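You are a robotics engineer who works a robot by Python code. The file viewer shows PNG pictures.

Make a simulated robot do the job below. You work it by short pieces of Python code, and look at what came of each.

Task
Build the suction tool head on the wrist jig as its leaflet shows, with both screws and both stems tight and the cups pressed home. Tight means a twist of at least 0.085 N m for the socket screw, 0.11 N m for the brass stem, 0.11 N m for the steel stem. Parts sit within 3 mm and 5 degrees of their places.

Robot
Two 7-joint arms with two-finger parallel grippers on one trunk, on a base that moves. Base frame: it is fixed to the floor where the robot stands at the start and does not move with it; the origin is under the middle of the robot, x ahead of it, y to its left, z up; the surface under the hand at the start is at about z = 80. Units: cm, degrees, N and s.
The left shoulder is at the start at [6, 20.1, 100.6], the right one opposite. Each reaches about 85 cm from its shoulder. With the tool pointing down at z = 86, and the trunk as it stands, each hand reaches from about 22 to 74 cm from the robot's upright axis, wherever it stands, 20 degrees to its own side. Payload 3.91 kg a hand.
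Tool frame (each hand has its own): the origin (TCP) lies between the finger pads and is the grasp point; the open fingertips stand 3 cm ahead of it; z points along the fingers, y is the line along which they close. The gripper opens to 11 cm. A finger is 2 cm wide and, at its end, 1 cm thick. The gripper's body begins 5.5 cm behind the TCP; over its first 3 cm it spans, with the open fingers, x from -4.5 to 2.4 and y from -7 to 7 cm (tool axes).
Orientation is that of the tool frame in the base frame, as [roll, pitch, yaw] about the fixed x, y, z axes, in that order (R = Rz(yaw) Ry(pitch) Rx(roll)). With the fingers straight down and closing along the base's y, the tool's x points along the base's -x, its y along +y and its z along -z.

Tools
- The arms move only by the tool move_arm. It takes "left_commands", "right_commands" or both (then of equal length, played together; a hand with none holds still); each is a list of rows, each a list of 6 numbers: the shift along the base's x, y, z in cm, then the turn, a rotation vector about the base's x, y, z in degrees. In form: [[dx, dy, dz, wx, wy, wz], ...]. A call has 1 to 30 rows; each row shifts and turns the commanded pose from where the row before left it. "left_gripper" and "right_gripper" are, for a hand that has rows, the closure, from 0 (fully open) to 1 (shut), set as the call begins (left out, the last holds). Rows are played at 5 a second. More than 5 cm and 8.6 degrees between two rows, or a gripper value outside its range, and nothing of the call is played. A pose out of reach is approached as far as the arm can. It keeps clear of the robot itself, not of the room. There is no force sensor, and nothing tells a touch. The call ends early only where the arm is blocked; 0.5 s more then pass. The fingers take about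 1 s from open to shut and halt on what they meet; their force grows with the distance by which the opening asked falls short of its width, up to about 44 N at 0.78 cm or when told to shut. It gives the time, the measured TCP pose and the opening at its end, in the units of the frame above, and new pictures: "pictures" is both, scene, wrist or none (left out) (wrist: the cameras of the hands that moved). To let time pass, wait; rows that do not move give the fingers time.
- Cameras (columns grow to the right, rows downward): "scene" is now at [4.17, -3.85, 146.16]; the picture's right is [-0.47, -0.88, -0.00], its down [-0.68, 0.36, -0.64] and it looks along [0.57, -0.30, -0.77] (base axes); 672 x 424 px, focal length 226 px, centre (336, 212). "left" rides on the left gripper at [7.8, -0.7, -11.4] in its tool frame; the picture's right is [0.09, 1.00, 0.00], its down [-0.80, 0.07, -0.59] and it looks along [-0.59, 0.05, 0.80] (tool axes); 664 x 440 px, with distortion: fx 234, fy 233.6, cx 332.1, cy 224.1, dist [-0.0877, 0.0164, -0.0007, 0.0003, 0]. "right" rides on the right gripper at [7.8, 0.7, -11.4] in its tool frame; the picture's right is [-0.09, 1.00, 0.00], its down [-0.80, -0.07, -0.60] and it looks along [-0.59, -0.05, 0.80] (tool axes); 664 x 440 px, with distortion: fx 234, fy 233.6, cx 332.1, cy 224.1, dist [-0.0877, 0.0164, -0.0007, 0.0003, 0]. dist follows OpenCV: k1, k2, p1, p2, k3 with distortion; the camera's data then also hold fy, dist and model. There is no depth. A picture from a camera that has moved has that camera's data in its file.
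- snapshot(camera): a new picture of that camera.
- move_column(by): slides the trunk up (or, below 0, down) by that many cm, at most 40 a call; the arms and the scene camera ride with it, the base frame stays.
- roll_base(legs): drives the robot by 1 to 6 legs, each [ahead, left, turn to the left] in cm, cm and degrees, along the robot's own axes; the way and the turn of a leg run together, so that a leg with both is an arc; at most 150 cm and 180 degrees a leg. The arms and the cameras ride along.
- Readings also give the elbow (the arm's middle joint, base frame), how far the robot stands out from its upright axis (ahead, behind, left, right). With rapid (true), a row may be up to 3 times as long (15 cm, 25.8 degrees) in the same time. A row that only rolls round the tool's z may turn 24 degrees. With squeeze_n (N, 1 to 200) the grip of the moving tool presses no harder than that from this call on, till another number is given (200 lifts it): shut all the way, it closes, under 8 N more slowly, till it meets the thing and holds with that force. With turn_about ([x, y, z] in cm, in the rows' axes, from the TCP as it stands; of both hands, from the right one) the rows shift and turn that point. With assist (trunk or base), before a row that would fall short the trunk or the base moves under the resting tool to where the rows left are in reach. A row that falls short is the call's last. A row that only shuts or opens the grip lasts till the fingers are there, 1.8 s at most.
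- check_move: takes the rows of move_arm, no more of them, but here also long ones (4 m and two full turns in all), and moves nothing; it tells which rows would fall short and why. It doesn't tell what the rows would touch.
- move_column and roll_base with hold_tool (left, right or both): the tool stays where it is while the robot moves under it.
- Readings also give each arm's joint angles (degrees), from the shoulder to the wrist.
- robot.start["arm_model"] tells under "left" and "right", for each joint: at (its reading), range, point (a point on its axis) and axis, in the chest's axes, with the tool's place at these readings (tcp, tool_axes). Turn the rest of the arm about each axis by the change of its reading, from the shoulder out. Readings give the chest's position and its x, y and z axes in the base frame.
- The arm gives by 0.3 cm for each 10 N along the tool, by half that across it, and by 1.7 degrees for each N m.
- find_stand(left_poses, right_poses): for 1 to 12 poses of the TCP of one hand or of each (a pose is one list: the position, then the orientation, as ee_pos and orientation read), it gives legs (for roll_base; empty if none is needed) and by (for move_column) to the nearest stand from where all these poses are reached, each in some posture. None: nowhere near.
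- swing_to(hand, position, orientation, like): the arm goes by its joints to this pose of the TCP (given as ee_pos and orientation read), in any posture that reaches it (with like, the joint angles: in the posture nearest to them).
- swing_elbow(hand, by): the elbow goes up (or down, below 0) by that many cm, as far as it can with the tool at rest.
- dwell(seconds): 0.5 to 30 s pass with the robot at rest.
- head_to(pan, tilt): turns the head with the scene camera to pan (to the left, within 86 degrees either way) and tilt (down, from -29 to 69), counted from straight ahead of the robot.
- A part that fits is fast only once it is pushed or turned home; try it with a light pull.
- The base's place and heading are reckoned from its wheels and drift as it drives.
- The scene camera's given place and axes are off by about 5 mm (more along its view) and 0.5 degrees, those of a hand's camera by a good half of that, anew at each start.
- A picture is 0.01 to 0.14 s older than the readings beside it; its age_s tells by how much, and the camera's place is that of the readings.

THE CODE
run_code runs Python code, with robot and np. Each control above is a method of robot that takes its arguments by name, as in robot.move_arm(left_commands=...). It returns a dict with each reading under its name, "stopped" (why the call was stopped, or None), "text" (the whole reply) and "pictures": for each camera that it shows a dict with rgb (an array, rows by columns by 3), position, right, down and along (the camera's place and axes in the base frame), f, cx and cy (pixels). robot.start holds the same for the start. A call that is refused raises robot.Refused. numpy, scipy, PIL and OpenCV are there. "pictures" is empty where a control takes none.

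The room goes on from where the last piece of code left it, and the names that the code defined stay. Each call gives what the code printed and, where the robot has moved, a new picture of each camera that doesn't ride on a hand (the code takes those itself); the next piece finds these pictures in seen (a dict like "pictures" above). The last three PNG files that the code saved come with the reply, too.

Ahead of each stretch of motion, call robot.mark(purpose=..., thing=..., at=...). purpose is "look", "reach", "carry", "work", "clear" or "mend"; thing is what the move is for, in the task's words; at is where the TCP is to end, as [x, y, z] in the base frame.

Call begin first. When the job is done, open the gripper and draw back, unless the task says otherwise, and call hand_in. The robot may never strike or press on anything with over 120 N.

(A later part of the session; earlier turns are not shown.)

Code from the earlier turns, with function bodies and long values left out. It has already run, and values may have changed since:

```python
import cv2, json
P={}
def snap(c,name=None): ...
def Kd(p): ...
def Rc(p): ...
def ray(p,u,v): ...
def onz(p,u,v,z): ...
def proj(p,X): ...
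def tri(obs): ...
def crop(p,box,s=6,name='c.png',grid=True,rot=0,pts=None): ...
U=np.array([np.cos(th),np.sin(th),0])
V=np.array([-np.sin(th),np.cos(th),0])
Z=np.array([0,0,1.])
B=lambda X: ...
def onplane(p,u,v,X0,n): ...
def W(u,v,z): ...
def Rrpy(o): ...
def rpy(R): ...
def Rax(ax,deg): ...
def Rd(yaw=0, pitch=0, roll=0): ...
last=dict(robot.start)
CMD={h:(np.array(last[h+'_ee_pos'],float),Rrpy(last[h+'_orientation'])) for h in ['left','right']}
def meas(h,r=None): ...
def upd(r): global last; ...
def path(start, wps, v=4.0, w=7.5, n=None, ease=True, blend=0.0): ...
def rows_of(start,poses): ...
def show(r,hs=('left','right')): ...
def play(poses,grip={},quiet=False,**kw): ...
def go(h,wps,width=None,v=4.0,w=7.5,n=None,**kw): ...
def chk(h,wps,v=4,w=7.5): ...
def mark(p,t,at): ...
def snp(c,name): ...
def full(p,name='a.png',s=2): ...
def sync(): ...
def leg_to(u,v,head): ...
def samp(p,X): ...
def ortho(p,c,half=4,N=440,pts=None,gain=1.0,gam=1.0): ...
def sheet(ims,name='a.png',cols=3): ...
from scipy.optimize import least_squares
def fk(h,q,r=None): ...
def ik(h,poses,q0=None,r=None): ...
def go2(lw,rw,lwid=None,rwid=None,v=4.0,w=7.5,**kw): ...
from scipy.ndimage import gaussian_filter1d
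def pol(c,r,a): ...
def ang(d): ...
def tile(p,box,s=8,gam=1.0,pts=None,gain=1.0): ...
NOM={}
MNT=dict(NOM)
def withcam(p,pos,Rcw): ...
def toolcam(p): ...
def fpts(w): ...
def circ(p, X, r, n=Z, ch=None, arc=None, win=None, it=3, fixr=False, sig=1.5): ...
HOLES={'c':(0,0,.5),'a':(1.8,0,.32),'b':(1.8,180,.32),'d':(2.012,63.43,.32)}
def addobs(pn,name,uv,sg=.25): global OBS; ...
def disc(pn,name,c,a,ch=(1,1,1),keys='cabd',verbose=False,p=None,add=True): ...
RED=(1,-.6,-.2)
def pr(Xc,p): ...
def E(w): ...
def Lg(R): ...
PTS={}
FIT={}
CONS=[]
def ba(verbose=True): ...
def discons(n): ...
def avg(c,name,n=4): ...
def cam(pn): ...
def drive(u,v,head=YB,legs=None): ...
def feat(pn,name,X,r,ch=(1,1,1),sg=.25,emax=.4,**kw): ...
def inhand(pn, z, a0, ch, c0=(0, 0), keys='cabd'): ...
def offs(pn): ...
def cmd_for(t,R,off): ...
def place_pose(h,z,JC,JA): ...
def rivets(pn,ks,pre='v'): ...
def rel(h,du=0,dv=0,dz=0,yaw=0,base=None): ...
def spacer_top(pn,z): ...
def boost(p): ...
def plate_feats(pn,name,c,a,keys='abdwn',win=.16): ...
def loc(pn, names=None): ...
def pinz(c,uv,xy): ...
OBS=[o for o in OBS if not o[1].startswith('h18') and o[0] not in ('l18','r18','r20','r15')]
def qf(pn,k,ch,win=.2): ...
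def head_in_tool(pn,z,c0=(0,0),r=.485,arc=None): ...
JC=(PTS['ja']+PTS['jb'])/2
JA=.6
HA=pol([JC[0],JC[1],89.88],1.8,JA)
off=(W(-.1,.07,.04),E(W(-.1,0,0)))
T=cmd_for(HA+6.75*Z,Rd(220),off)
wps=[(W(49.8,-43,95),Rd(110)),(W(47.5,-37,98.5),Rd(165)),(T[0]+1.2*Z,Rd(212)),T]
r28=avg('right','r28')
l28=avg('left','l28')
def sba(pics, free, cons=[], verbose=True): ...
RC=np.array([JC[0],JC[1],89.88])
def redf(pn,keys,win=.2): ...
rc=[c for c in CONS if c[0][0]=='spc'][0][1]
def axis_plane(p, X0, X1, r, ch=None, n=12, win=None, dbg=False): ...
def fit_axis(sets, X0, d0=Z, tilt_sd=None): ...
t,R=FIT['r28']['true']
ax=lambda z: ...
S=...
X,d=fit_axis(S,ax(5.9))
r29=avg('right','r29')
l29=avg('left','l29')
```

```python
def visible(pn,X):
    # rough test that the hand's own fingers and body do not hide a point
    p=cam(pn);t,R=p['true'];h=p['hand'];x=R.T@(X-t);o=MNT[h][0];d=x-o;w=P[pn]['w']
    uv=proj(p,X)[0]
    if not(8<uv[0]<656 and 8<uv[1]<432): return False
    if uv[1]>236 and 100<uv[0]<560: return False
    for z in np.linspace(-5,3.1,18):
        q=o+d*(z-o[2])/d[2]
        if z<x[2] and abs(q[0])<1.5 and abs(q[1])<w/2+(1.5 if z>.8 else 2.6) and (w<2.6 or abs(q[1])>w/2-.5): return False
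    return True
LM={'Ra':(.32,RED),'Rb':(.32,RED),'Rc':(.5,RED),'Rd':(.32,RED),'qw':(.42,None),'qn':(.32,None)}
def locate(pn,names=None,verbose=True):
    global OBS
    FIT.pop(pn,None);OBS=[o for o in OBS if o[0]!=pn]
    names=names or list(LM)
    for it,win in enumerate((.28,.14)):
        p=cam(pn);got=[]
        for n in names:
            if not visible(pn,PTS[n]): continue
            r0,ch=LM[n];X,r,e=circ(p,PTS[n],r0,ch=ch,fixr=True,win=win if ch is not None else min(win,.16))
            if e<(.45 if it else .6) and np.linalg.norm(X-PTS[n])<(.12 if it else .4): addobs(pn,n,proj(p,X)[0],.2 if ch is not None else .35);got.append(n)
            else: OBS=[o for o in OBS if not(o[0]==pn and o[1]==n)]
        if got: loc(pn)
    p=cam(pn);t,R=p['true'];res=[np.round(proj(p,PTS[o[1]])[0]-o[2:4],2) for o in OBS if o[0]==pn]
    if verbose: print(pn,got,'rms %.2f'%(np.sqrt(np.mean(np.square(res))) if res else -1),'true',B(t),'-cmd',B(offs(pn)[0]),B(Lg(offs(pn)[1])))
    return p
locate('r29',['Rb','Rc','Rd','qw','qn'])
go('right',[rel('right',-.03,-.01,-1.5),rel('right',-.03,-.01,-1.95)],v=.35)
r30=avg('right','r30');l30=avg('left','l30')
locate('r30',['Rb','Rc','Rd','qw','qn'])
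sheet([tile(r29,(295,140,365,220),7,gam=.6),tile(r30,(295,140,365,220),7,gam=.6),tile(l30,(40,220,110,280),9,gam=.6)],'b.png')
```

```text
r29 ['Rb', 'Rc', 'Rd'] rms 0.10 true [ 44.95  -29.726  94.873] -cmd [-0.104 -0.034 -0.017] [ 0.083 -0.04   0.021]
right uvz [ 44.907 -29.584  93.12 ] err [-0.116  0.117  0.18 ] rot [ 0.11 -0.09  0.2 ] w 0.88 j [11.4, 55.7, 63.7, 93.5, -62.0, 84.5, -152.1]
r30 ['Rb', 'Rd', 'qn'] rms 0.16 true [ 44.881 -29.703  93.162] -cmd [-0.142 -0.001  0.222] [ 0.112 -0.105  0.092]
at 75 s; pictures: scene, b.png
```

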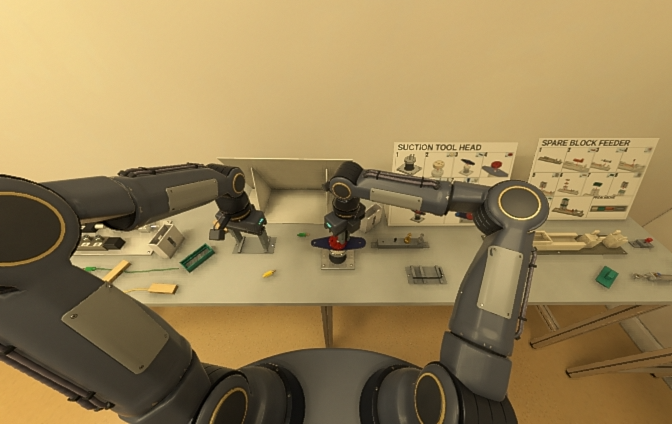

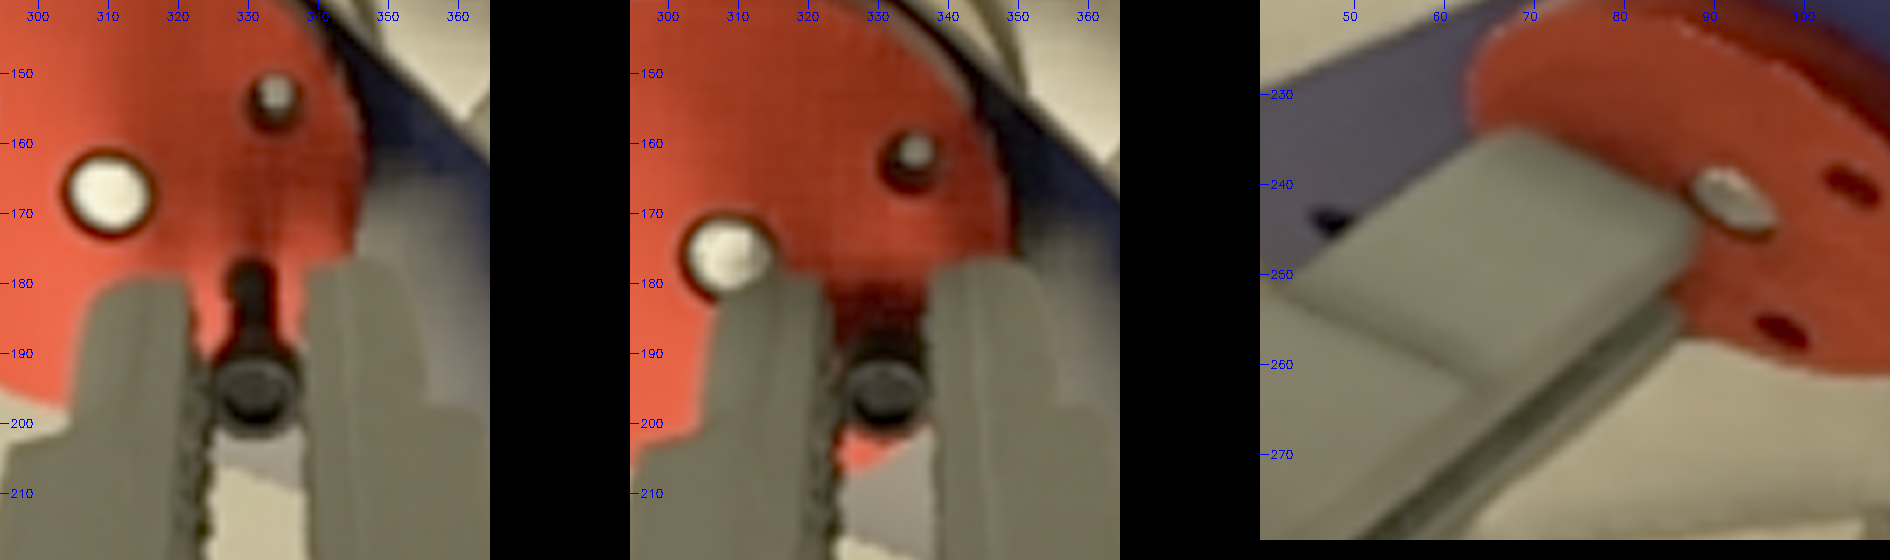

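```python
def roll(h,deg,step=20,dz=0,**kw):
    # deg>0: clockwise from above (about the tool's z)
    p,R=CMD[h];n=int(np.ceil(abs(deg)/step));wt=np.ones(n+1);wt[0]=wt[-1]=.5;f=np.cumsum(wt)/wt.sum()
    return play({h:[(p+dz*x*Z,R@Rax(Z,deg*x)) for x in f]},**kw)
def yaw_of(h): return (ang(CMD[h][1][:,0])-270+180)%360-180
mark('work','first socket screw',CMD['right'][0])
r=roll('right',160,12)
r31=avg('right','r31');l31=avg('left','l31');locate('r31',['Rb','Rc','Rd','qw','qn'])
sheet([tile(r30,(295,140,365,220),7,gam=.6),tile(r31,(295,140,365,220),7,gam=.6),tile(l31,(40,220,110,280),9,gam=.6)],'b.png')
print([x for x in r['text'].split('\n') if 'allow' in x or 'elbow' in x])
```

```text
right uvz [ 44.89  -29.699  93.13 ] err [-0.133  0.002  0.19 ] rot [-0.12  0.36  0.1 ] w 0.91 j [-3.2, 42.9, 36.3, 93.1, -43.1, 70.4, -3.8]
r31 [] rms -1.00 true [ 44.944 -29.663  93.064] -cmd [-0.079  0.038  0.124] [-0.079  0.229  0.087]
['left_elbow: [15.87, -3.71, 131.23]', 'right_elbow: [5.72, -61.08, 124.45]', "right joints allow a turn about the tool's z of: [250.0, -180.0]"]
at 78 s; pictures: scene, b.png
```

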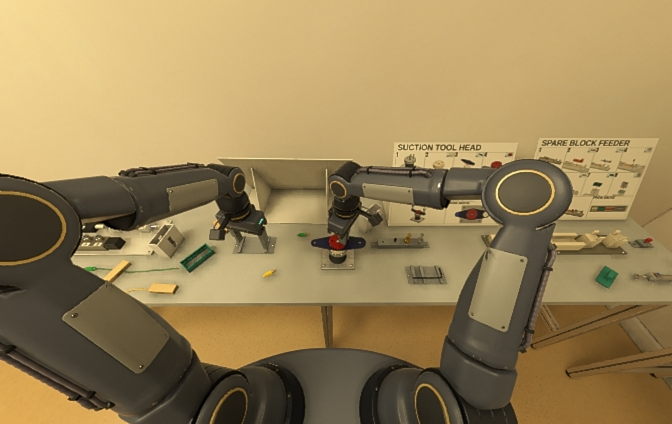

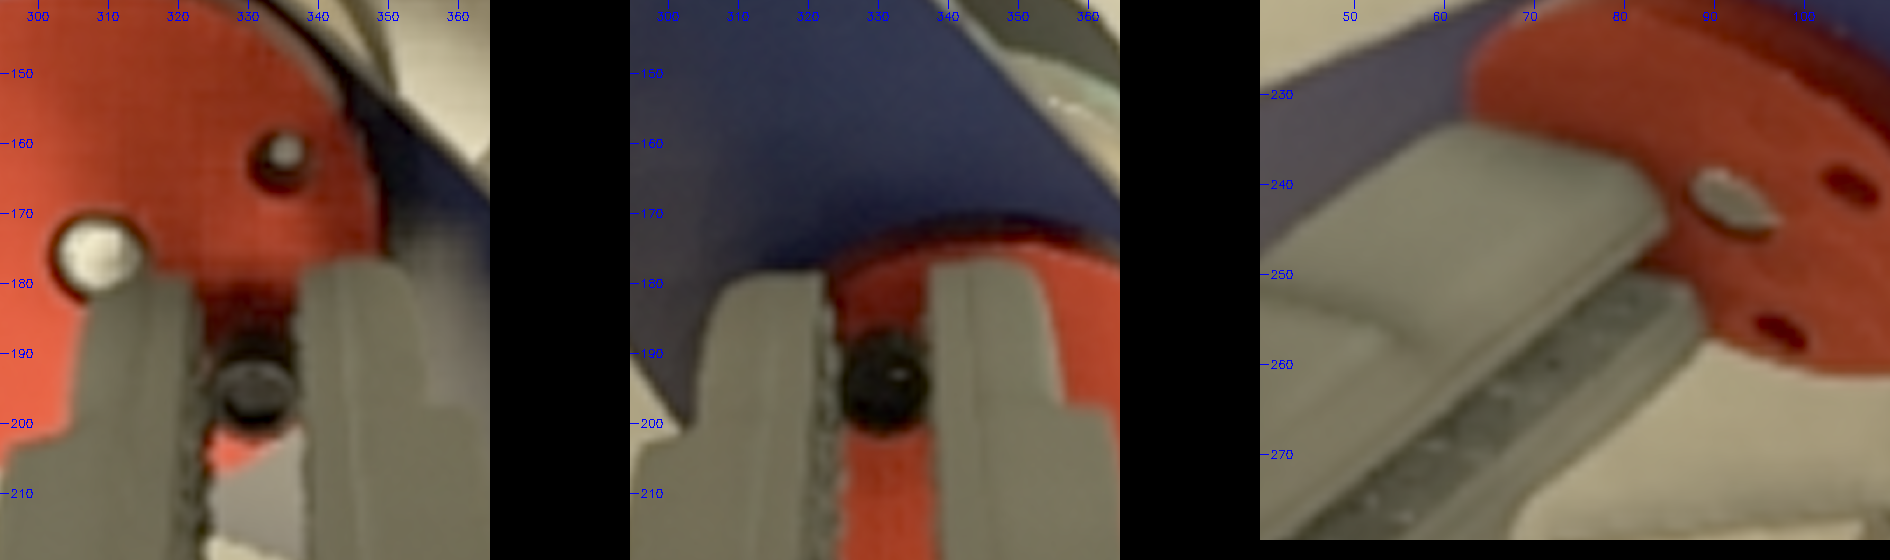

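```python
r=roll('right',170,16)
r32=avg('right','r32');l32=avg('left','l32');locate('r32',['Rb','Rc','Rd','qw','qn'])
print([x for x in r['text'].split('\n') if 'allow' in x or 'elbow' in x])
go('right',[rel('right',0,0,.15)],width=1.7,n=1)
r33=avg('right','r33');l33=avg('left','l33');locate('r33',['Rb','Rc','Rd','qw','qn'])
sheet([tile(r32,(295,140,365,220),7,gam=.6),tile(r33,(295,140,365,220),7,gam=.6),tile(l33,(40,220,110,280),9,gam=.6)],'b.png')
```

```text
right uvz [ 44.987 -29.724  93.05 ] err [-0.036 -0.023  0.11 ] rot [-0.22  0.26 -0.3 ] w 0.85 j [-27.7, 37.6, 0.2, 93.2, -20.4, 60.7, 149.9]
r32 ['Rb', 'Rc', 'Rd'] rms 0.11 true [ 44.833 -29.762  93.061] -cmd [-0.19  -0.061  0.121] [-0.22   0.265 -0.341]
['left_elbow: [15.87, -3.71, 131.23]', 'right_elbow: [4.01, -52.5, 129.22]', "right joints allow a turn about the tool's z of: [80.0, -350.0]"]
right uvz [ 44.873 -29.761  93.16 ] err [-0.151 -0.06   0.07 ] rot [ 0.28 -0.14 -0.1 ] w 1.64 j [-27.6, 37.3, 0.3, 93.5, -20.4, 60.1, 149.6]
r33 ['Rb', 'Rc', 'Rd'] rms 0.18 true [ 44.965 -29.716  93.142] -cmd [-0.058 -0.015  0.052] [ 0.211 -0.139 -0.124]
at 82 s; pictures: scene, b.png
```

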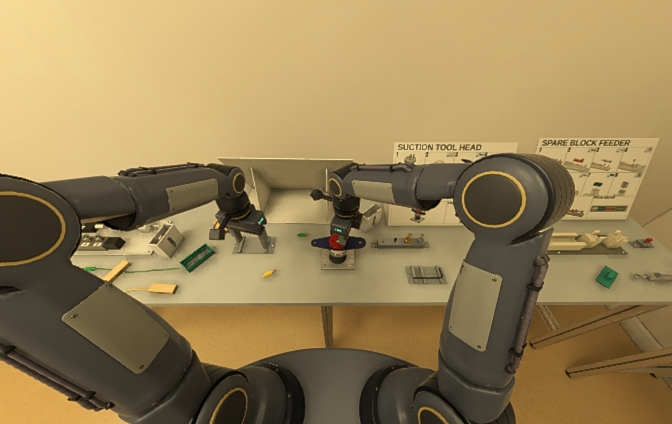

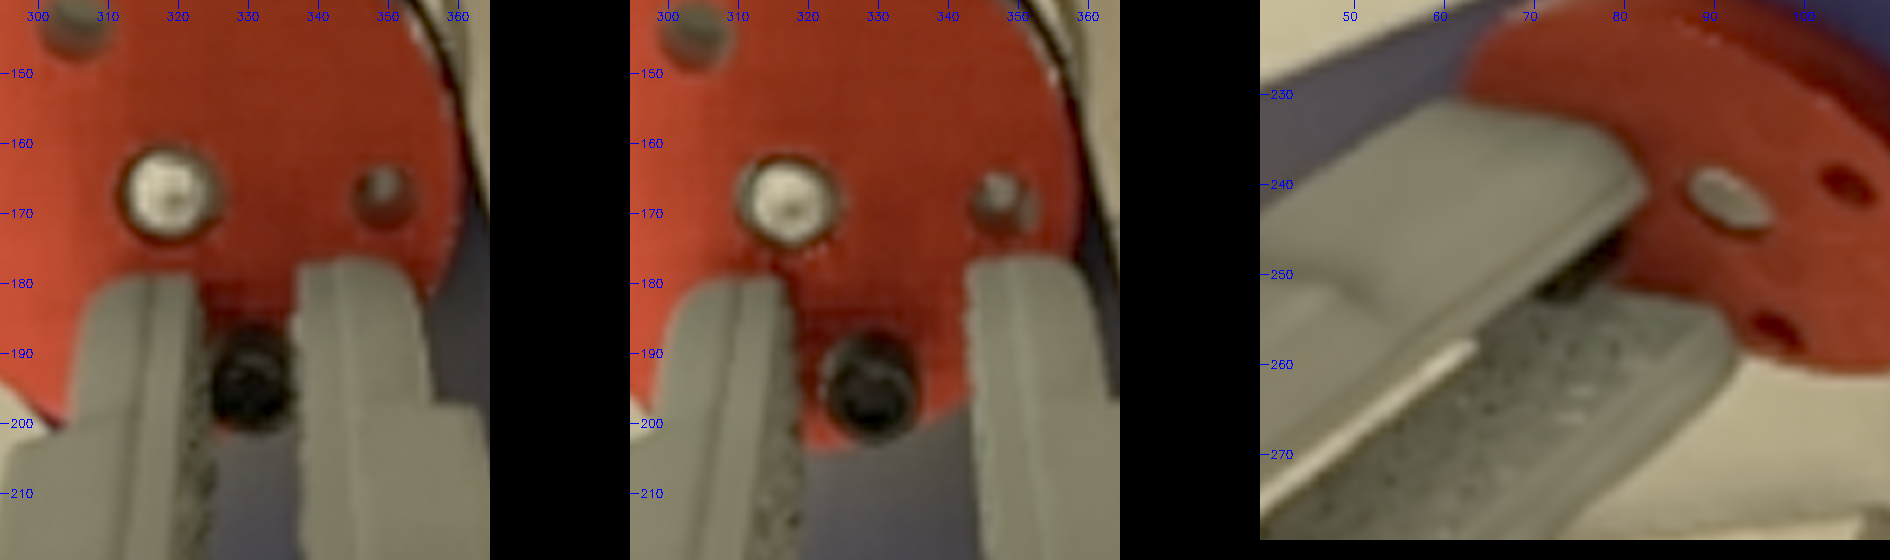

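```python
def head_top(pn,xy,z0,r=.47):
    # height of a screw head's top from its far rim in this picture
    p=cam(pn);d=xy-p['position'];a=ang(d);X=np.array([xy[0],xy[1],z0])
    X,_,e=circ(p,X,r,ch=(1,.3,.3),arc=[(a-70,a+70)],fixr=True,win=.2)
    return pinz(p,proj(p,X)[0],xy),round(e,2)
HA=PTS['Ra'].copy();HB=PTS['Rb'].copy()
print('head',head_top('r33',HA,90.68),'before',head_top('r30',HA,90.78),head_top('r32',HA,90.68))
AXA=W(44.95,-29.69,0)
def back(h,deg,to,step=22,**kw):
    # wind back with open fingers, then the small shift
    return roll(h,-deg,step,quiet=True,**kw)
def stroke(h,ax,z,deg=340,bk=None,sq=25,dz=-.09,wd=1.7,tag=None,step=18,names=['Rb','Rc','Rd','qw','qn']):
    roll(h,-(bk or deg),22,quiet=True)
    T=(np.array([ax[0],ax[1],z]),CMD[h][1])
    play({h:[T]},{h:1},quiet=True,squeeze_n=sq);w0=last[h+'_width']
    if tag: avg(h,tag+'g',2)
    roll(h,deg,step,dz=dz,quiet=True);w1=last[h+'_width']
    avg(h,tag+'a',3);avg('left' if h=='right' else 'right',tag+'oa',3)
    play({h:[CMD[h]]},{h:1-wd/11},quiet=True)
    avg(h,tag+'b',3);avg('left' if h=='right' else 'right',tag+'ob',3)
    print('widths',w0,w1,'yaw',yaw_of(h),'j',last[h+'_joint angles'])
    locate(tag+'a',names);locate(tag+'b',names)
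stroke('right',AXA,93.07,340,335,tag='A2')
print('head',head_top('A2a',HA,90.6),head_top('A2b',HA,90.6))
sheet([tile(P[k],(295,140,365,220),7,gam=.6) for k in('A2g','A2a','A2b')]+[tile(P['A2ob'],(40,220,110,280),7,gam=.6)],'b.png',cols=4)
```

```text
head (array([ 0.01 , -0.005, 90.84 ]), np.float64(0.17)) before (array([ 0.022, -0.032, 90.856]), np.float64(0.42)) (array([ 0.013, -0.006, 90.812]), np.float64(0.35))
widths 0.91 0.84 yaw -115.00003342502768 j [-28.6, 37.4, -1.1, 93.4, -19.6, 60.2, 154.1]
A2a ['Rb', 'Rc', 'Rd'] rms 0.10 true [ 44.867 -29.651  93.062] -cmd [-0.083  0.039  0.082] [ 0.053 -0.121 -0.074]
A2b ['Rb', 'Rc', 'Rd'] rms 0.05 true [ 44.879 -29.719  93.149] -cmd [-0.071 -0.029  0.169] [ 0.028 -0.079 -0.044]
head (array([ 0.013, -0.008, 90.752]), np.float64(0.21)) (array([ 0.007, -0.004, 90.698]), np.float64(0.18))
at 92 s; pictures: scene, b.png
```

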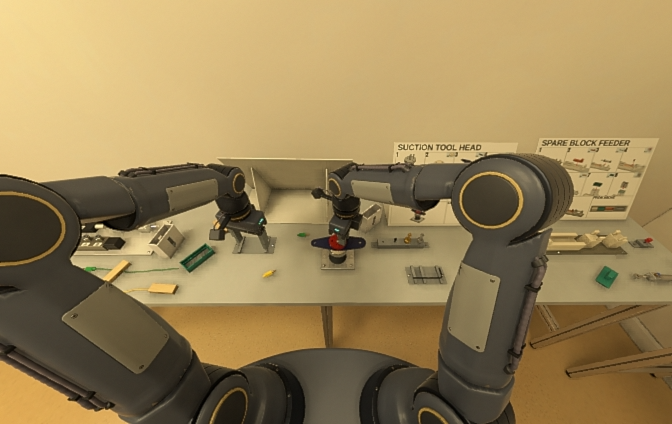

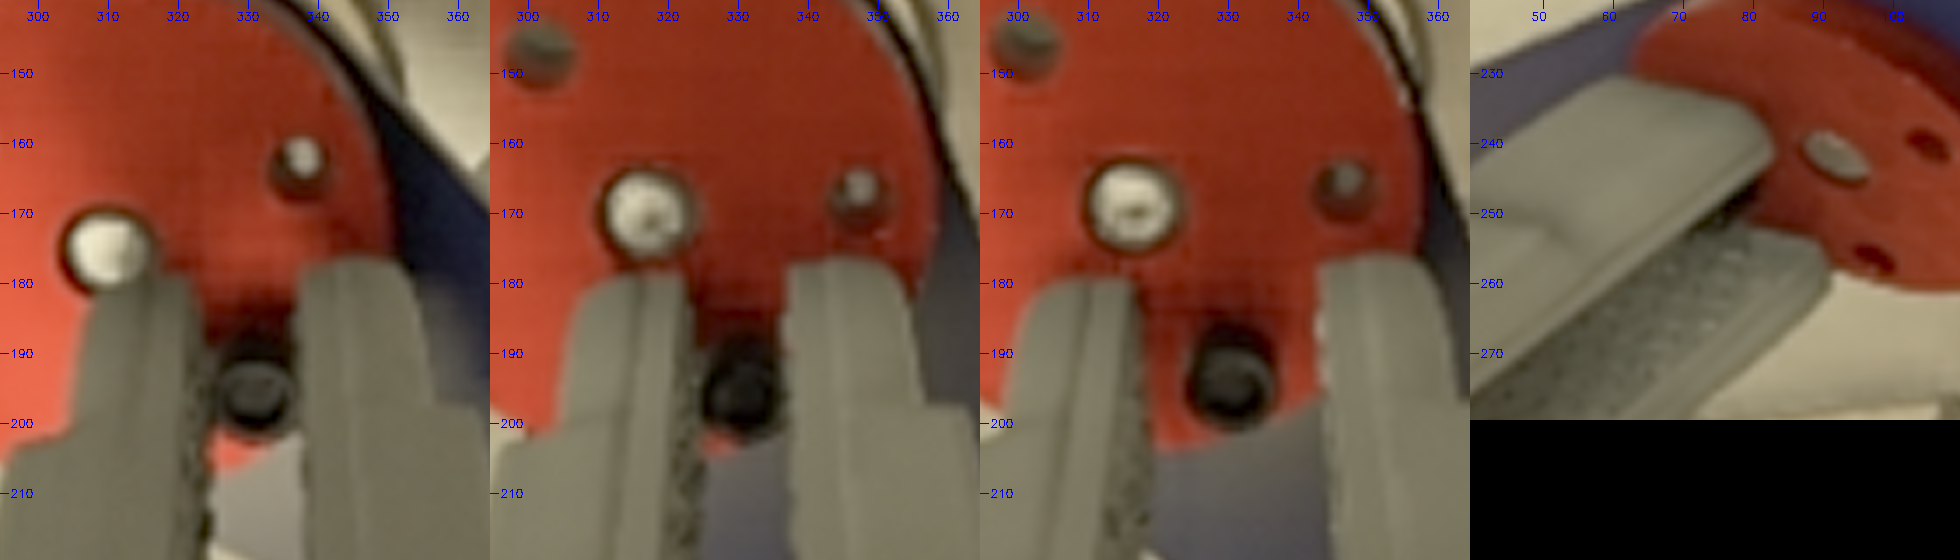

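```python
def gray(p):
    g=p['f32'].mean(2);g=g/cv2.GaussianBlur(g+8,(0,0),12)*110
    return np.clip(g,0,255).astype(np.uint8)
def zmap(p,uv):
    # rough 3D point for a pixel: top of the build, else the bench; None off the bench
    X=onz(p,*uv,89.3);b=B(X-JC)
    if abs(b[0])<3.2 and abs(b[1])<9: return X
    X=onz(p,*uv,80.5);b=B(X)
    if ray(p,*uv)[2]<-.25 and 29<b[0]<60 and -110<b[1]<70: return X
    return None
def diffpose(pa,pb,verbose=True):
    A=cam(pa);ga,gb=gray(P[pa]),gray(P[pb]);m=np.full(ga.shape,255,np.uint8)
    w=max(P[pa]['w'],P[pb]['w']);m[232:,50:600]=0;m[165:240,int(331-w*8.5-50):int(331+w*8.5+50)]=0;m[:8]=0;m[-8:]=0;m[:,:8]=0;m[:,-8:]=0
    f=cv2.goodFeaturesToTrack(ga,300,.02,6,mask=m,blockSize=5)
    g,st,er=cv2.calcOpticalFlowPyrLK(ga,gb,f,None,winSize=(13,13),maxLevel=2,criteria=(3,60,.001))
    X=[];uv=[]
    for a,b,s_ in zip(f[:,0],g[:,0],st[:,0]):
        x=zmap(A,a) if s_ else None
        if x is not None: X.append(x);uv.append(b)
    X=np.array(X);uv=np.array(uv);t,R=A['true'];h=P[pa]['hand']
    def fn(x):
        R2=E(x[3:])@R;return (pr((X-(t+x[:3])-R2@MNT[h][0])@(R2@MNT[h][1]),A)-uv).ravel()
    s_=least_squares(fn,np.zeros(6),loss='cauchy',f_scale=.1)
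    if verbose: print(pa,'->',pb,len(X),'med %.2f'%np.median(np.abs(s_.fun)),'shift',B(s_.x[:3]),'turn',B(s_.x[3:]))
    return s_.x
diffpose('r32','r33');diffpose('A2a','A2b');diffpose('r33','A2b');
```

```text
r32 -> r33 38 med 0.11 shift [0.104 0.047 0.035] turn [ 0.406 -0.471 -0.019]
A2a -> A2b 41 med 0.13 shift [-0.007 -0.037  0.131] turn [-0.054  0.019 -0.293]
r33 -> A2b 35 med 1.13 shift [0.058 0.084 0.317] turn [-0.478  0.746 -4.131]
at 92 s; pictures: none, as the robot has not moved
```

```python
for k in ['r30','r32','r33','A2g','A2a','A2b']: print(k,P[k]['q'],P[k]['w'])
def ring(c,r,n=24): return [pol(c,r,a) for a in np.arange(0,360,360/n)]
ims=[]
for k in ['r33','A2b']:
    p=cam(k);ims.append(tile(p,(312,178,350,210),16,gain=2.2,gam=.7))
for k in ['l33','A2ob']:
    p=cam(k);ims.append(tile(p,(58,232,96,264),16,gain=2.2,gam=.7))
sheet(ims,cols=2)
full(P['A2b'],'b.png')
```

```text
r30 [11.4, 55.7, 63.7, 93.5, -62.0, 84.5, -152.1] 0.88
r32 [-27.7, 37.6, 0.2, 93.2, -20.4, 60.7, 149.9] 0.85
r33 [-27.6, 37.3, 0.3, 93.5, -20.4, 60.1, 149.6] 1.64
A2g [11.5, 56.3, 64.3, 93.6, -62.9, 85.1, -156.7] 0.91
A2a [-28.6, 37.4, -1.1, 93.5, -19.7, 59.9, 154.2] 0.84
A2b [-28.6, 37.4, -1.1, 93.4, -19.6, 60.2, 154.1] 1.66
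at 92 s; pictures: a.png, b.png
```

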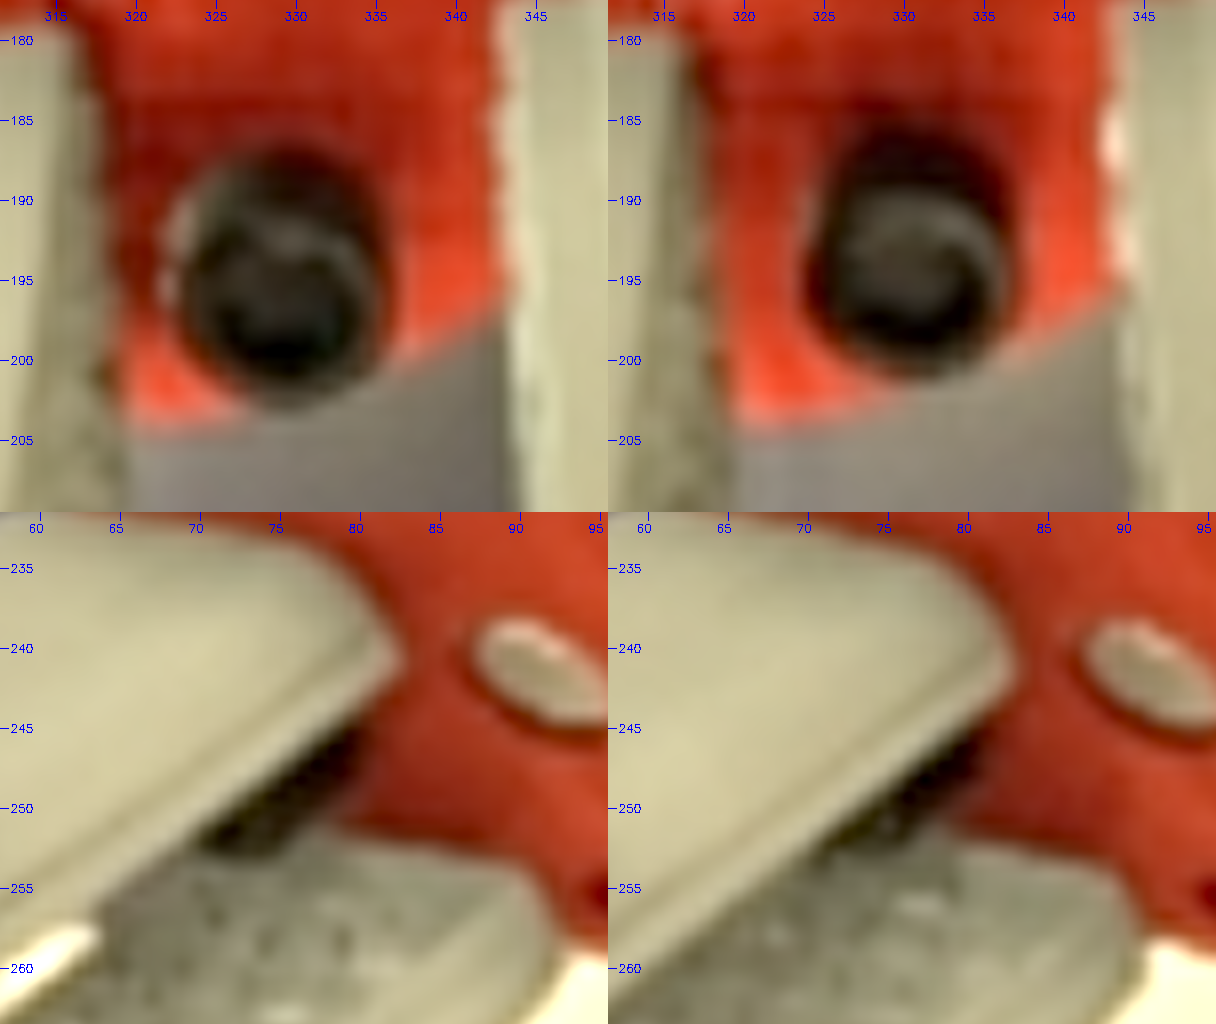

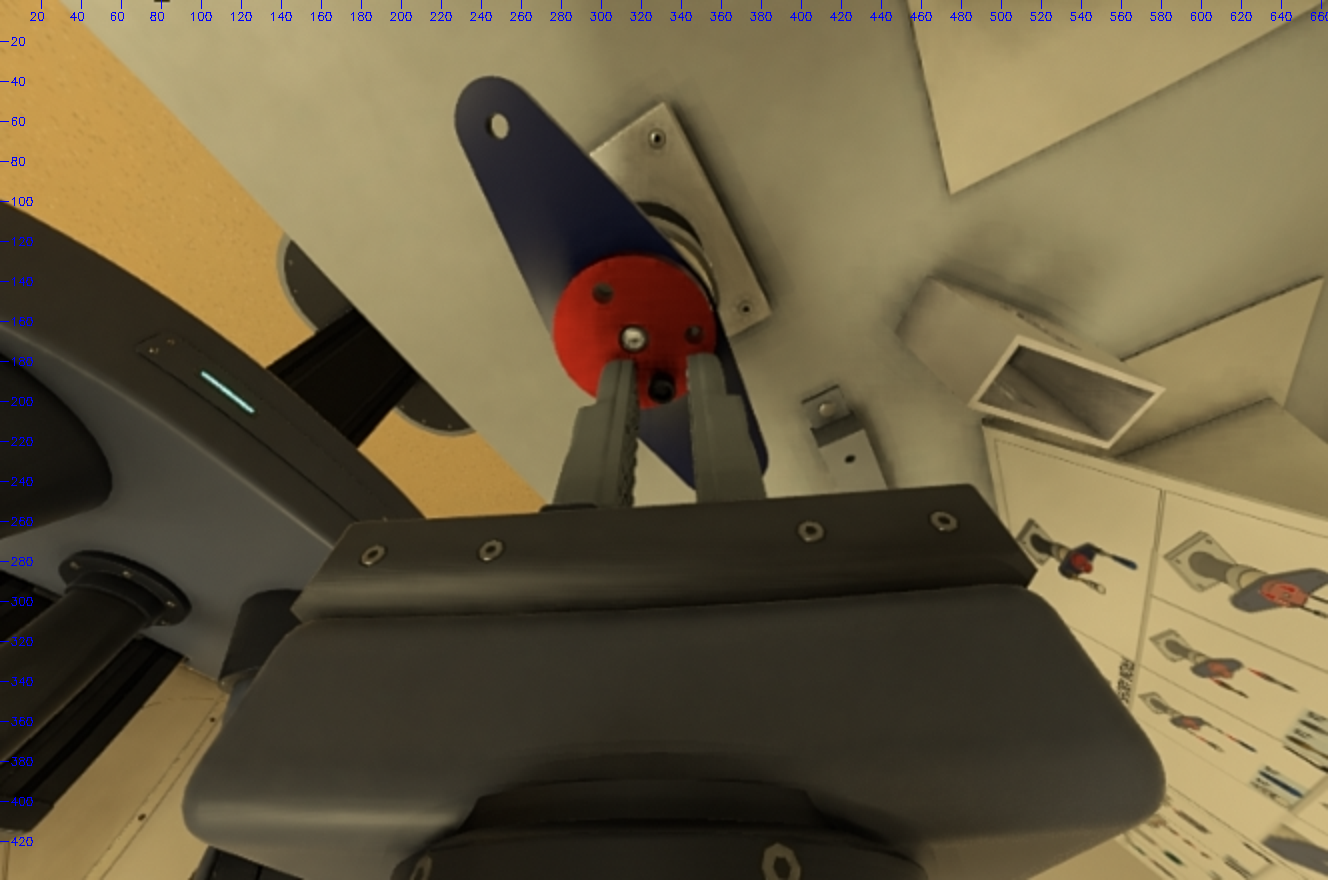

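```python
def shift(pa,pb,uv,half=9):
    a=P[pa]['f32'].mean(2);b=P[pb]['f32'].mean(2);x,y=int(round(uv[0])),int(round(uv[1]))
    if not(half+4<x<664-half-4 and half+4<y<440-half-4): return None
    tp=a[y-half:y+half+1,x-half:x+half+1];M=np.array([[1,0,x-half],[0,1,y-half]],np.float32)
    try: cc,M=cv2.findTransformECC(tp,b,M,cv2.MOTION_TRANSLATION,(3,100,1e-6),None,3)
    except cv2.error: return None
    return np.array([M[0,2]-(x-half),M[1,2]-(y-half),cc])
pts=[(249,62),(328,68),(372,154),(475,95),(509,169),(582,194),(412,204),(425,229),(316,169),(302,146),(347,166),(540,280),(645,297),(73,175),(100,187),(126,205),(141,125),(235,216),(60,372)]
for q in pts: print(q,shift('A2a','A2b',q))
for k in ['A2a','A2b','r32','r33']:
    p,R,_=fk('right',P[k]['q']);print(k,B(p),B(Lg(R@P[k]['cmd'][1].T)),'read',B(Lg(P[k]['tcp'][1]@P[k]['cmd'][1].T)),'cam',B(Lg(Rc(P[k]).T@NOM['right'][1].T@P[k]['cmd'][1].T)))
```

```text
(249, 62) [-0.72  -0.773  0.999]
(328, 68) [-0.654 -0.739  0.984]
(372, 154) [-0.465 -1.019  0.965]
(475, 95) [-0.509 -1.604  0.991]
(509, 169) [-0.532 -1.842  0.993]
(582, 194) [ 0.187 -2.032  0.989]
(412, 204) [ 0.063 -1.289  0.962]
(425, 229) [ 0.105 -1.2    0.992]
(316, 169) [-0.262 -1.319  0.961]
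(302, 146) [-0.657 -1.171  0.985]
(347, 166) [-0.561 -2.785  0.7  ]
(540, 280) [ 0.643 -1.501  0.997]
(645, 297) [ 1.116 -1.956  0.962]
(73, 175) [0.678 0.295 0.889]
(100, 187) [0.981 0.064 0.996]
(126, 205) [ 1.058 -0.038  0.994]
(141, 125) [0.698 0.211 0.999]
(235, 216) [ 0.702 -0.118  0.999]
(60, 372) [ 3.481 -1.771  0.998]
A2a [ 44.899 -29.524  93.116] [ 0.02  -0.209 -0.099] read [ 0.172 -0.127 -0.1  ] cam [ 0.031 -0.187 -0.084]
A2b [ 44.858 -29.55   93.161] [-0.056 -0.005 -0.078] read [ 0.081 -0.085 -0.1  ] cam [ 0.081 -0.113  0.019]
r32 [ 44.846 -29.529  93.109] [-0.214  0.244 -0.231] read [-0.219  0.257 -0.3  ] cam [-0.201  0.304 -0.431]
r33 [ 44.885 -29.49   93.182] [ 0.222 -0.185  0.059] read [ 0.276 -0.137 -0.1  ] cam [ 0.293 -0.161 -0.095]
at 92 s; pictures: none, as the robot has not moved
```

```python
def report(tag,xy,z0):
    print('head',head_top(tag+'b',xy,z0));diffpose(tag+'a',tag+'b')
    sheet([tile(P[tag+k],(312,178,350,210),14,gain=2.2,gam=.7) for k in 'gab']+[tile(P[tag+'ob'],(58,232,96,264),14,gain=2.2,gam=.7)],'b.png',cols=2)
AXA=W(44.94,-29.68,0)
stroke('right',AXA,92.98,340,tag='A3',dz=-.1)
report('A3',HA,90.6)
```

```text
widths 0.91 0.9 yaw -115.00003342502768 j [-28.1, 37.6, -0.1, 93.5, -20.4, 60.2, 154.6]
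A3a ['Rb', 'Rc', 'Rd'] rms 0.39 true [ 44.832 -29.702  93.018] -cmd [-0.108 -0.022  0.138] [-0.127  0.015  0.307]
A3b ['Rb', 'Rc', 'Rd'] rms 0.29 true [ 44.836 -29.644  93.037] -cmd [-0.104  0.036  0.157] [-0.154  0.019  0.202]
head (array([-0.003,  0.002, 90.637]), np.float64(0.15))
A3a -> A3b 36 med 0.08 shift [-0.002  0.034 -0.014] turn [-0.052  0.016 -0.142]
at 102 s; pictures: scene, b.png
```

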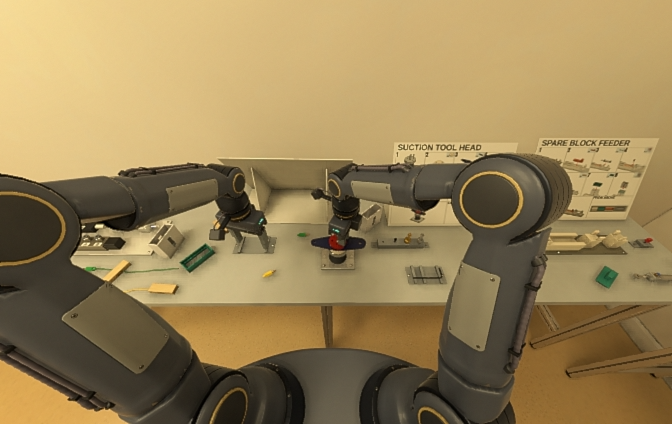

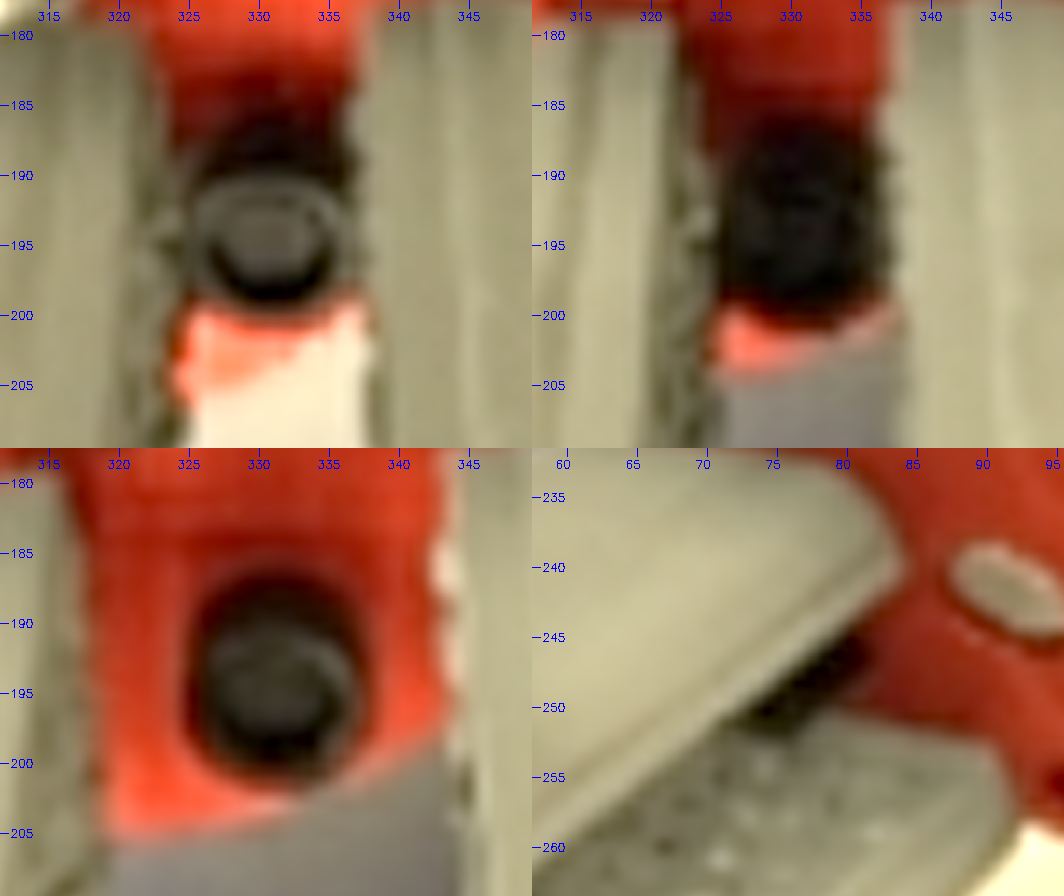

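```python
for nm,q in dict(Rb=(105,240),Rd=(97,256.5),pin=(91.5,242),qn=(153.5,227.5),v3=(159.5,166.5),v4=(101.5,180),rim=(90,222)).items(): print(nm,[np.round(shift('l28',k,q,6),2) for k in ('l33','A2ob','A3ob')])
c=FIT['l28']
ims=[]
for k in ['l33','A2ob','A3ob']:
    pts=np.vstack([proj(c,ring(np.r_[HA[:2],z],.47,12)) for z in (90.5,)])
    ims.append(tile(P[k],(62,236,92,260),14,gain=2.2,gam=.7,pts=pts))
sheet(ims)
```

```text
Rb [array([-0.47, -0.04,  0.98]), array([-0.31,  0.06,  0.98]), array([0.21, 0.36, 0.98])]
Rd [array([1.8 , 0.65, 0.93]), array([0.81, 0.34, 0.97]), array([1.2 , 0.45, 0.95])]
pin [array([-0.03,  0.05,  0.93]), array([0.34, 0.15, 0.89]), array([0.39, 0.24, 0.89])]
qn [array([-0.48, -0.29,  0.98]), array([-0.18, -0.07,  0.98]), array([0.84, 1.32, 0.96])]
v3 [array([-0.31,  0.05,  0.96]), array([-0.17,  0.09,  0.98]), array([-0.11,  0.14,  0.98])]
v4 [array([-0.14, -0.17,  0.99]), array([0.02, 0.01, 0.99]), array([0.01, 0.03, 0.99])]
rim [array([7.76, 4.22, 0.97]), array([3.  , 1.35, 0.98]), array([7.99, 4.11, 0.97])]
at 102 s; pictures: a.png
```

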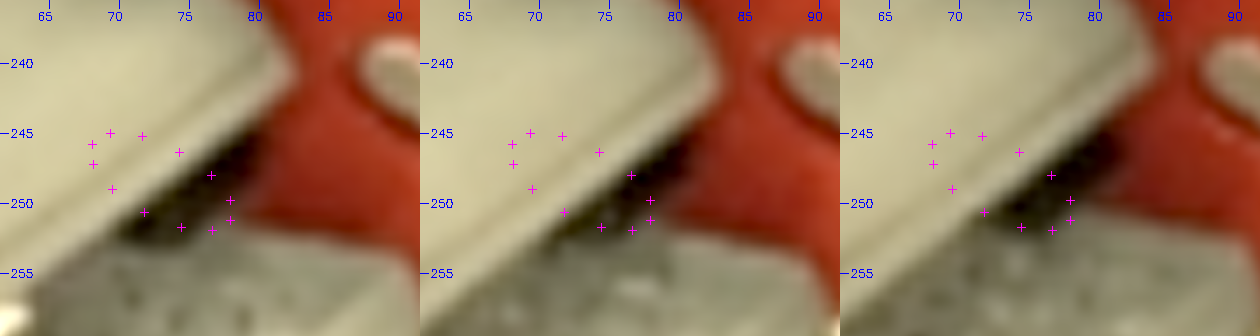

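```python
off=(W(-.05,.0,.03),E(W(-.2,.1,.1)))
T2=cmd_for(W(50.06,-47.66,86.25),Rd(90),off)
mark('reach','second socket screw',T2[0])
wps=[rel('right',0,0,2.0),(W(46,-33,96.5),Rd(-75)),(W(48,-40,96.5),Rd(0)),(T2[0]+7*Z,Rd(78)),(T2[0]+2.5*Z,T2[1])]
go('right',wps,width=2.0,v=3.5,w=8.3)
r34=avg('right','r34');l34=avg('left','l34')
c=cam('r34');t,R=c['true']
X,r,e=circ(c,PTS['s2'],.48,ch=(1,1,1),arc=[(100,260)],fixr=True);print(B(X),e,R.T@(X-t),B(t))
c=FIT['l28'];pts=np.vstack([proj(c,ring(np.r_[HA[:2],z],.47,12)) for z in (90.5,89.89)])
sheet([tile(r34,(295,140,365,220),8,gam=.6),tile(l34,(60,230,100,262),20,gain=2,gam=.7,pts=pts)])
```

```text
right uvz [ 49.982 -47.63   88.84 ] err [-0.128  0.03   0.12 ] rot [-0.1  0.2  0.2] w 2.01 j [20.5, 39.8, 34.5, 92.3, -46.3, 65.4, -57.5]
[ 50.047 -47.589  83.766] 0.21101211976882275 [-0.025 -0.017  4.96 ] [ 50.032 -47.622  88.726]
at 108 s; pictures: scene, a.png
```

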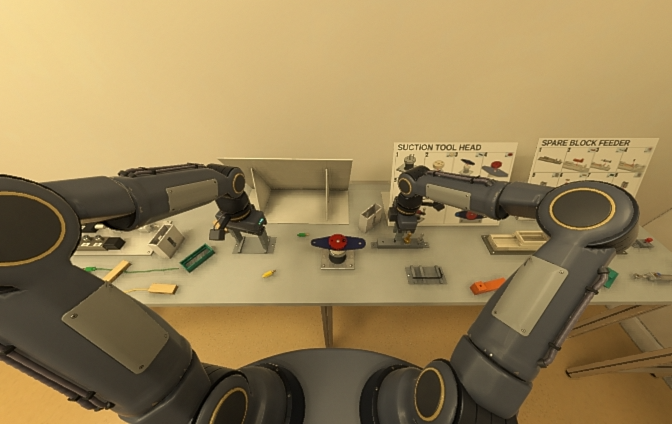

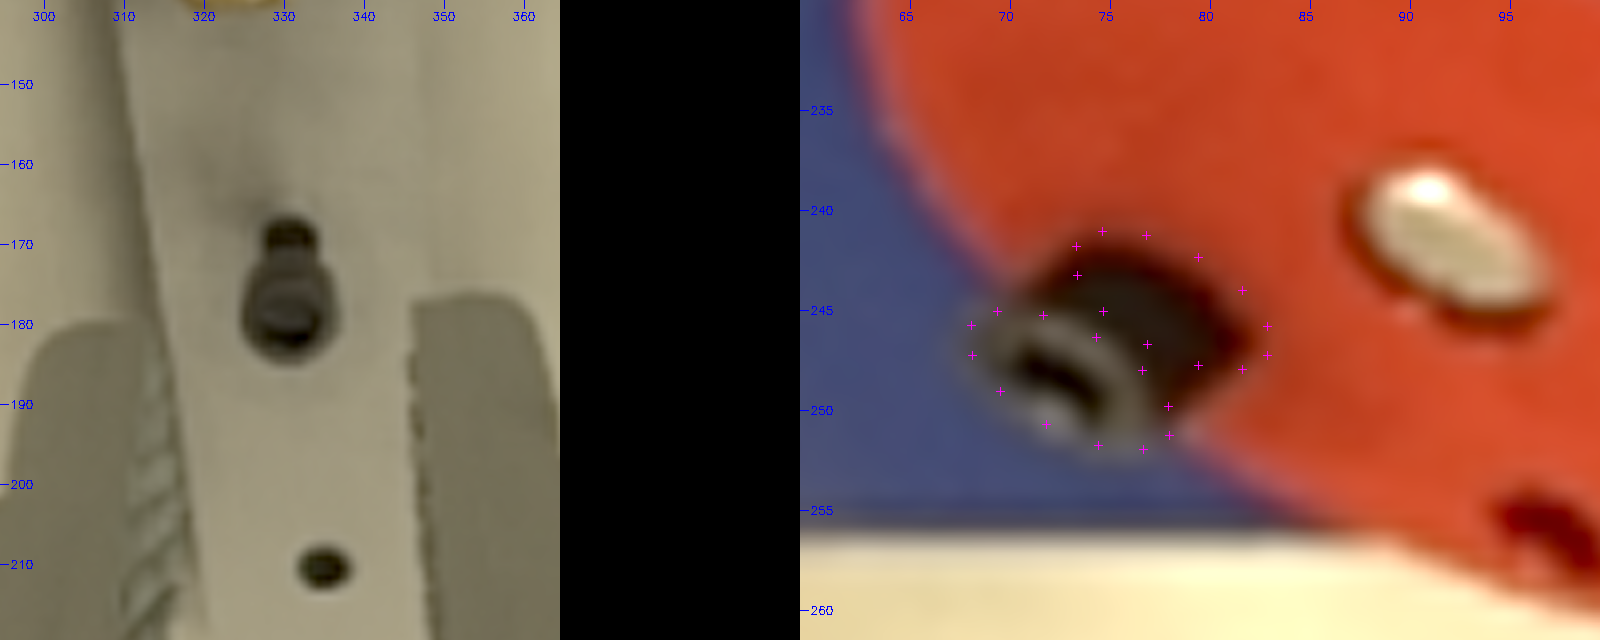

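```python
go('right',[T2],v=1.2,quiet=True)
go('right',[CMD['right']],width=0,squeeze_n=25)
r35=avg('right','r35',2)
off=(W(-.11,0,.04),E(W(-.1,0,0)))
T=cmd_for(HB+W(.04,0,6.75),Rd(222),off)
mark('carry','second socket screw',T[0])
go('right',[rel('right',0,0,3.2)],v=1.1,quiet=True)
wps=[(W(49.8,-46.5,95),Rd(108)),(W(47.5,-38,98.7),Rd(160)),(T[0]+1.4*Z,Rd(214)),T]
go('right',wps,v=3.5,w=8)
r36=avg('right','r36');l36=avg('left','l36')
sheet([tile(r36,(295,140,365,220),9,gam=.6),tile(l36,(50,215,130,295),9,gam=.6)],'b.png')
```

```text
right uvz [ 50.092 -47.66   86.37 ] err [-0.018  0.     0.15 ] rot [-0.   0.3  0.3] w 0.91 j [21.4, 42.6, 34.3, 93.0, -49.0, 63.2, -56.0]
right uvz [ 45.063 -26.053  96.71 ] err [0.093 0.047 0.107] rot [ 0.32 -0.16  0.4 ] w 0.9 j [2.8, 53.4, 60.1, 87.2, -56.7, 86.3, -154.7]
at 115 s; pictures: scene, b.png
```

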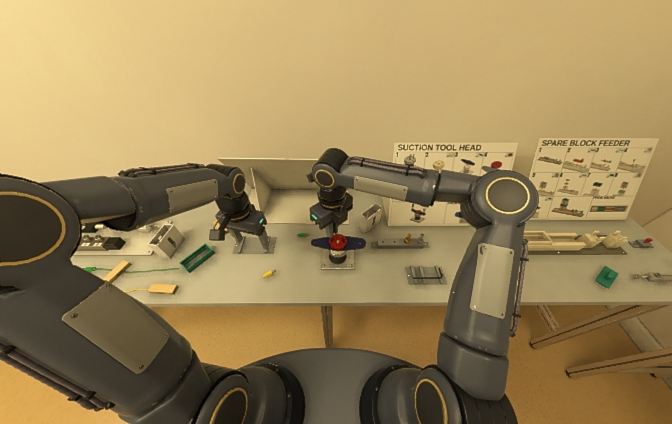

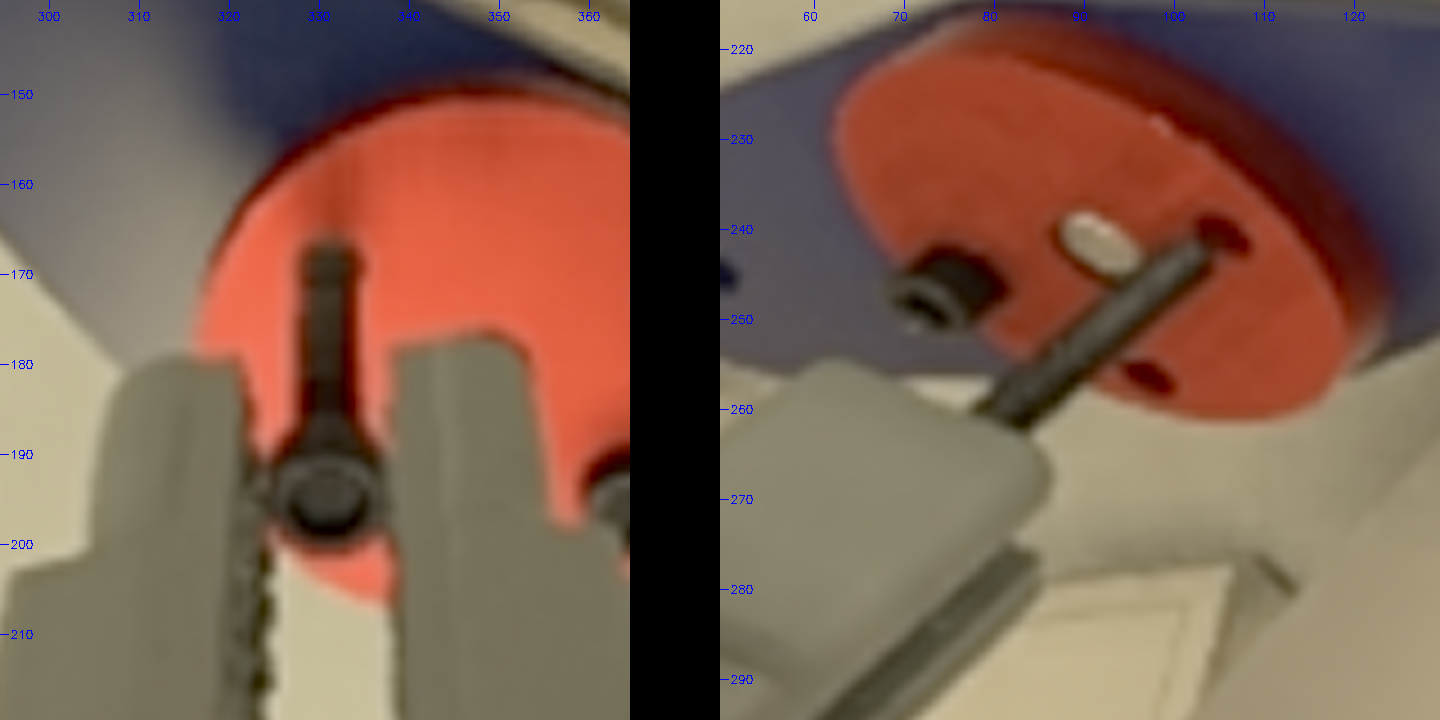

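```python
rivets('l34','134');loc('l34');rivets('l36','134');loc('l36')
# left camera has not moved: measure the shift of each hole against the earlier picture
for n,r0,ch in [('Rb',.32,RED),('Rd',.32,RED),('qn',.32,(0,0,1)),('qw',.42,(0,0,1))]:
    a=circ(FIT['l24'],PTS[n],r0,ch=ch,fixr=True,win=.25)[0];b=circ(withcam(P['l34'],FIT['l24']['position'],Rc(FIT['l24']).T),PTS[n],r0,ch=ch,fixr=True,win=.25)[0]
    print(n,B(b-a));PTS[n]=PTS[n]+(b-a)
print('v3 shift',shift('l24','l34',(159.5,166.5),6),shift('l24','l36',(159.5,166.5),6))
LC=lambda pn: withcam(P[pn],FIT['l24']['position'],Rc(FIT['l24']).T)
rivets('r36','12');c=cam('r36')
feat('r36','qn',PTS['qn'],.32,ch=None,fixr=True,win=.15,emax=.5,sg=.3)
loc('r36');c=FIT['r36'];t,R=c['true'];print(B(t),B(offs('r36')[0]))
Xr,rr,e=circ(c,PTS['Rc'],2.7,ch=(-1,.6,.2),arc=[(40,190)],fixr=True,win=.2);print('rim',B(Xr-PTS['Rc']),e)
ax=lambda z:t+R@np.array([0.0,0,z])
S=[(c,axis_plane(c,ax(4),ax(5.6),.26,dbg=True)),(LC('l36'),axis_plane(LC('l36'),ax(4.0),ax(5.8),.26,dbg=True))]
X,d=fit_axis(S,ax(6.2),tilt_sd=.02);print('tip-hole',B(X-PTS['Rb']),'tilt',np.degrees(B(d)[:2]),'in tool',R.T@(X-t),R.T@d,'thread-hole',B(PTS['jb']-PTS['Rb']))
sheet([tile(c,(295,140,365,220),9,gam=.6,pts=proj(c,[X,X+3*d,PTS['Rb']])),tile(LC('l36'),(70,225,120,270),14,gam=.6,pts=proj(LC('l36'),[X,X+2*d,PTS['Rb']]))],'b.png')
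```

```text
l34 v1 [ 48.214 -23.479  80.89 ] r 0.39 e 0.23 
  l34 v3 [ 41.445 -23.552  80.891] r 0.39 e 0.28 
  l34 v4 [ 41.488 -32.338  80.89 ] r 0.39 e 0.32 
  l36 v1 [ 48.215 -23.529  80.89 ] r 0.39 e 0.23 
  l36 v3 [ 41.439 -23.593  80.891] r 0.39 e 0.24 
  l36 v4 [ 41.486 -32.352  80.89 ] r 0.39 e 0.28 
Rb [ 0.034 -0.023  0.   ]
Rd [-0.012 -0.059  0.   ]
qn [0.18 0.02 0.  ]
qw [-0.141  0.016  0.   ]
v3 shift [-0.093  0.111  0.979] [-0.39   0.105  0.954]
  r36 v1 [ 48.338 -23.386  80.89 ] r 0.39 e 0.19 
  r36 v2 [ 48.341 -32.045  80.889] r 0.39 e 0.60 SKIP
  r36 qn [ 45.113 -20.641  89.095] r 0.32 e 0.79 SKIP
[ 44.877 -26.115  96.669] [-0.093 -0.015  0.066]
rim [0.062 0.011 0.   ] 0.2457756717895937
  widths [0.57 0.58 0.57 0.57 0.58 0.58 0.55 0.56 0.55 0.56 0.56 0.57]
  widths [0.53 0.56 0.57 0.54 0.56 0.51 0.67 0.56 0.58 0.24 0.4  0.53]
tip-hole [-0.072 -0.005  0.576] tilt [ 0.401 -1.112] in tool [-0.112 -0.041  6.2  ] [-0.003  0.017 -1.   ] thread-hole [-0.033 -0.007 -3.007]
at 115 s; pictures: b.png
```

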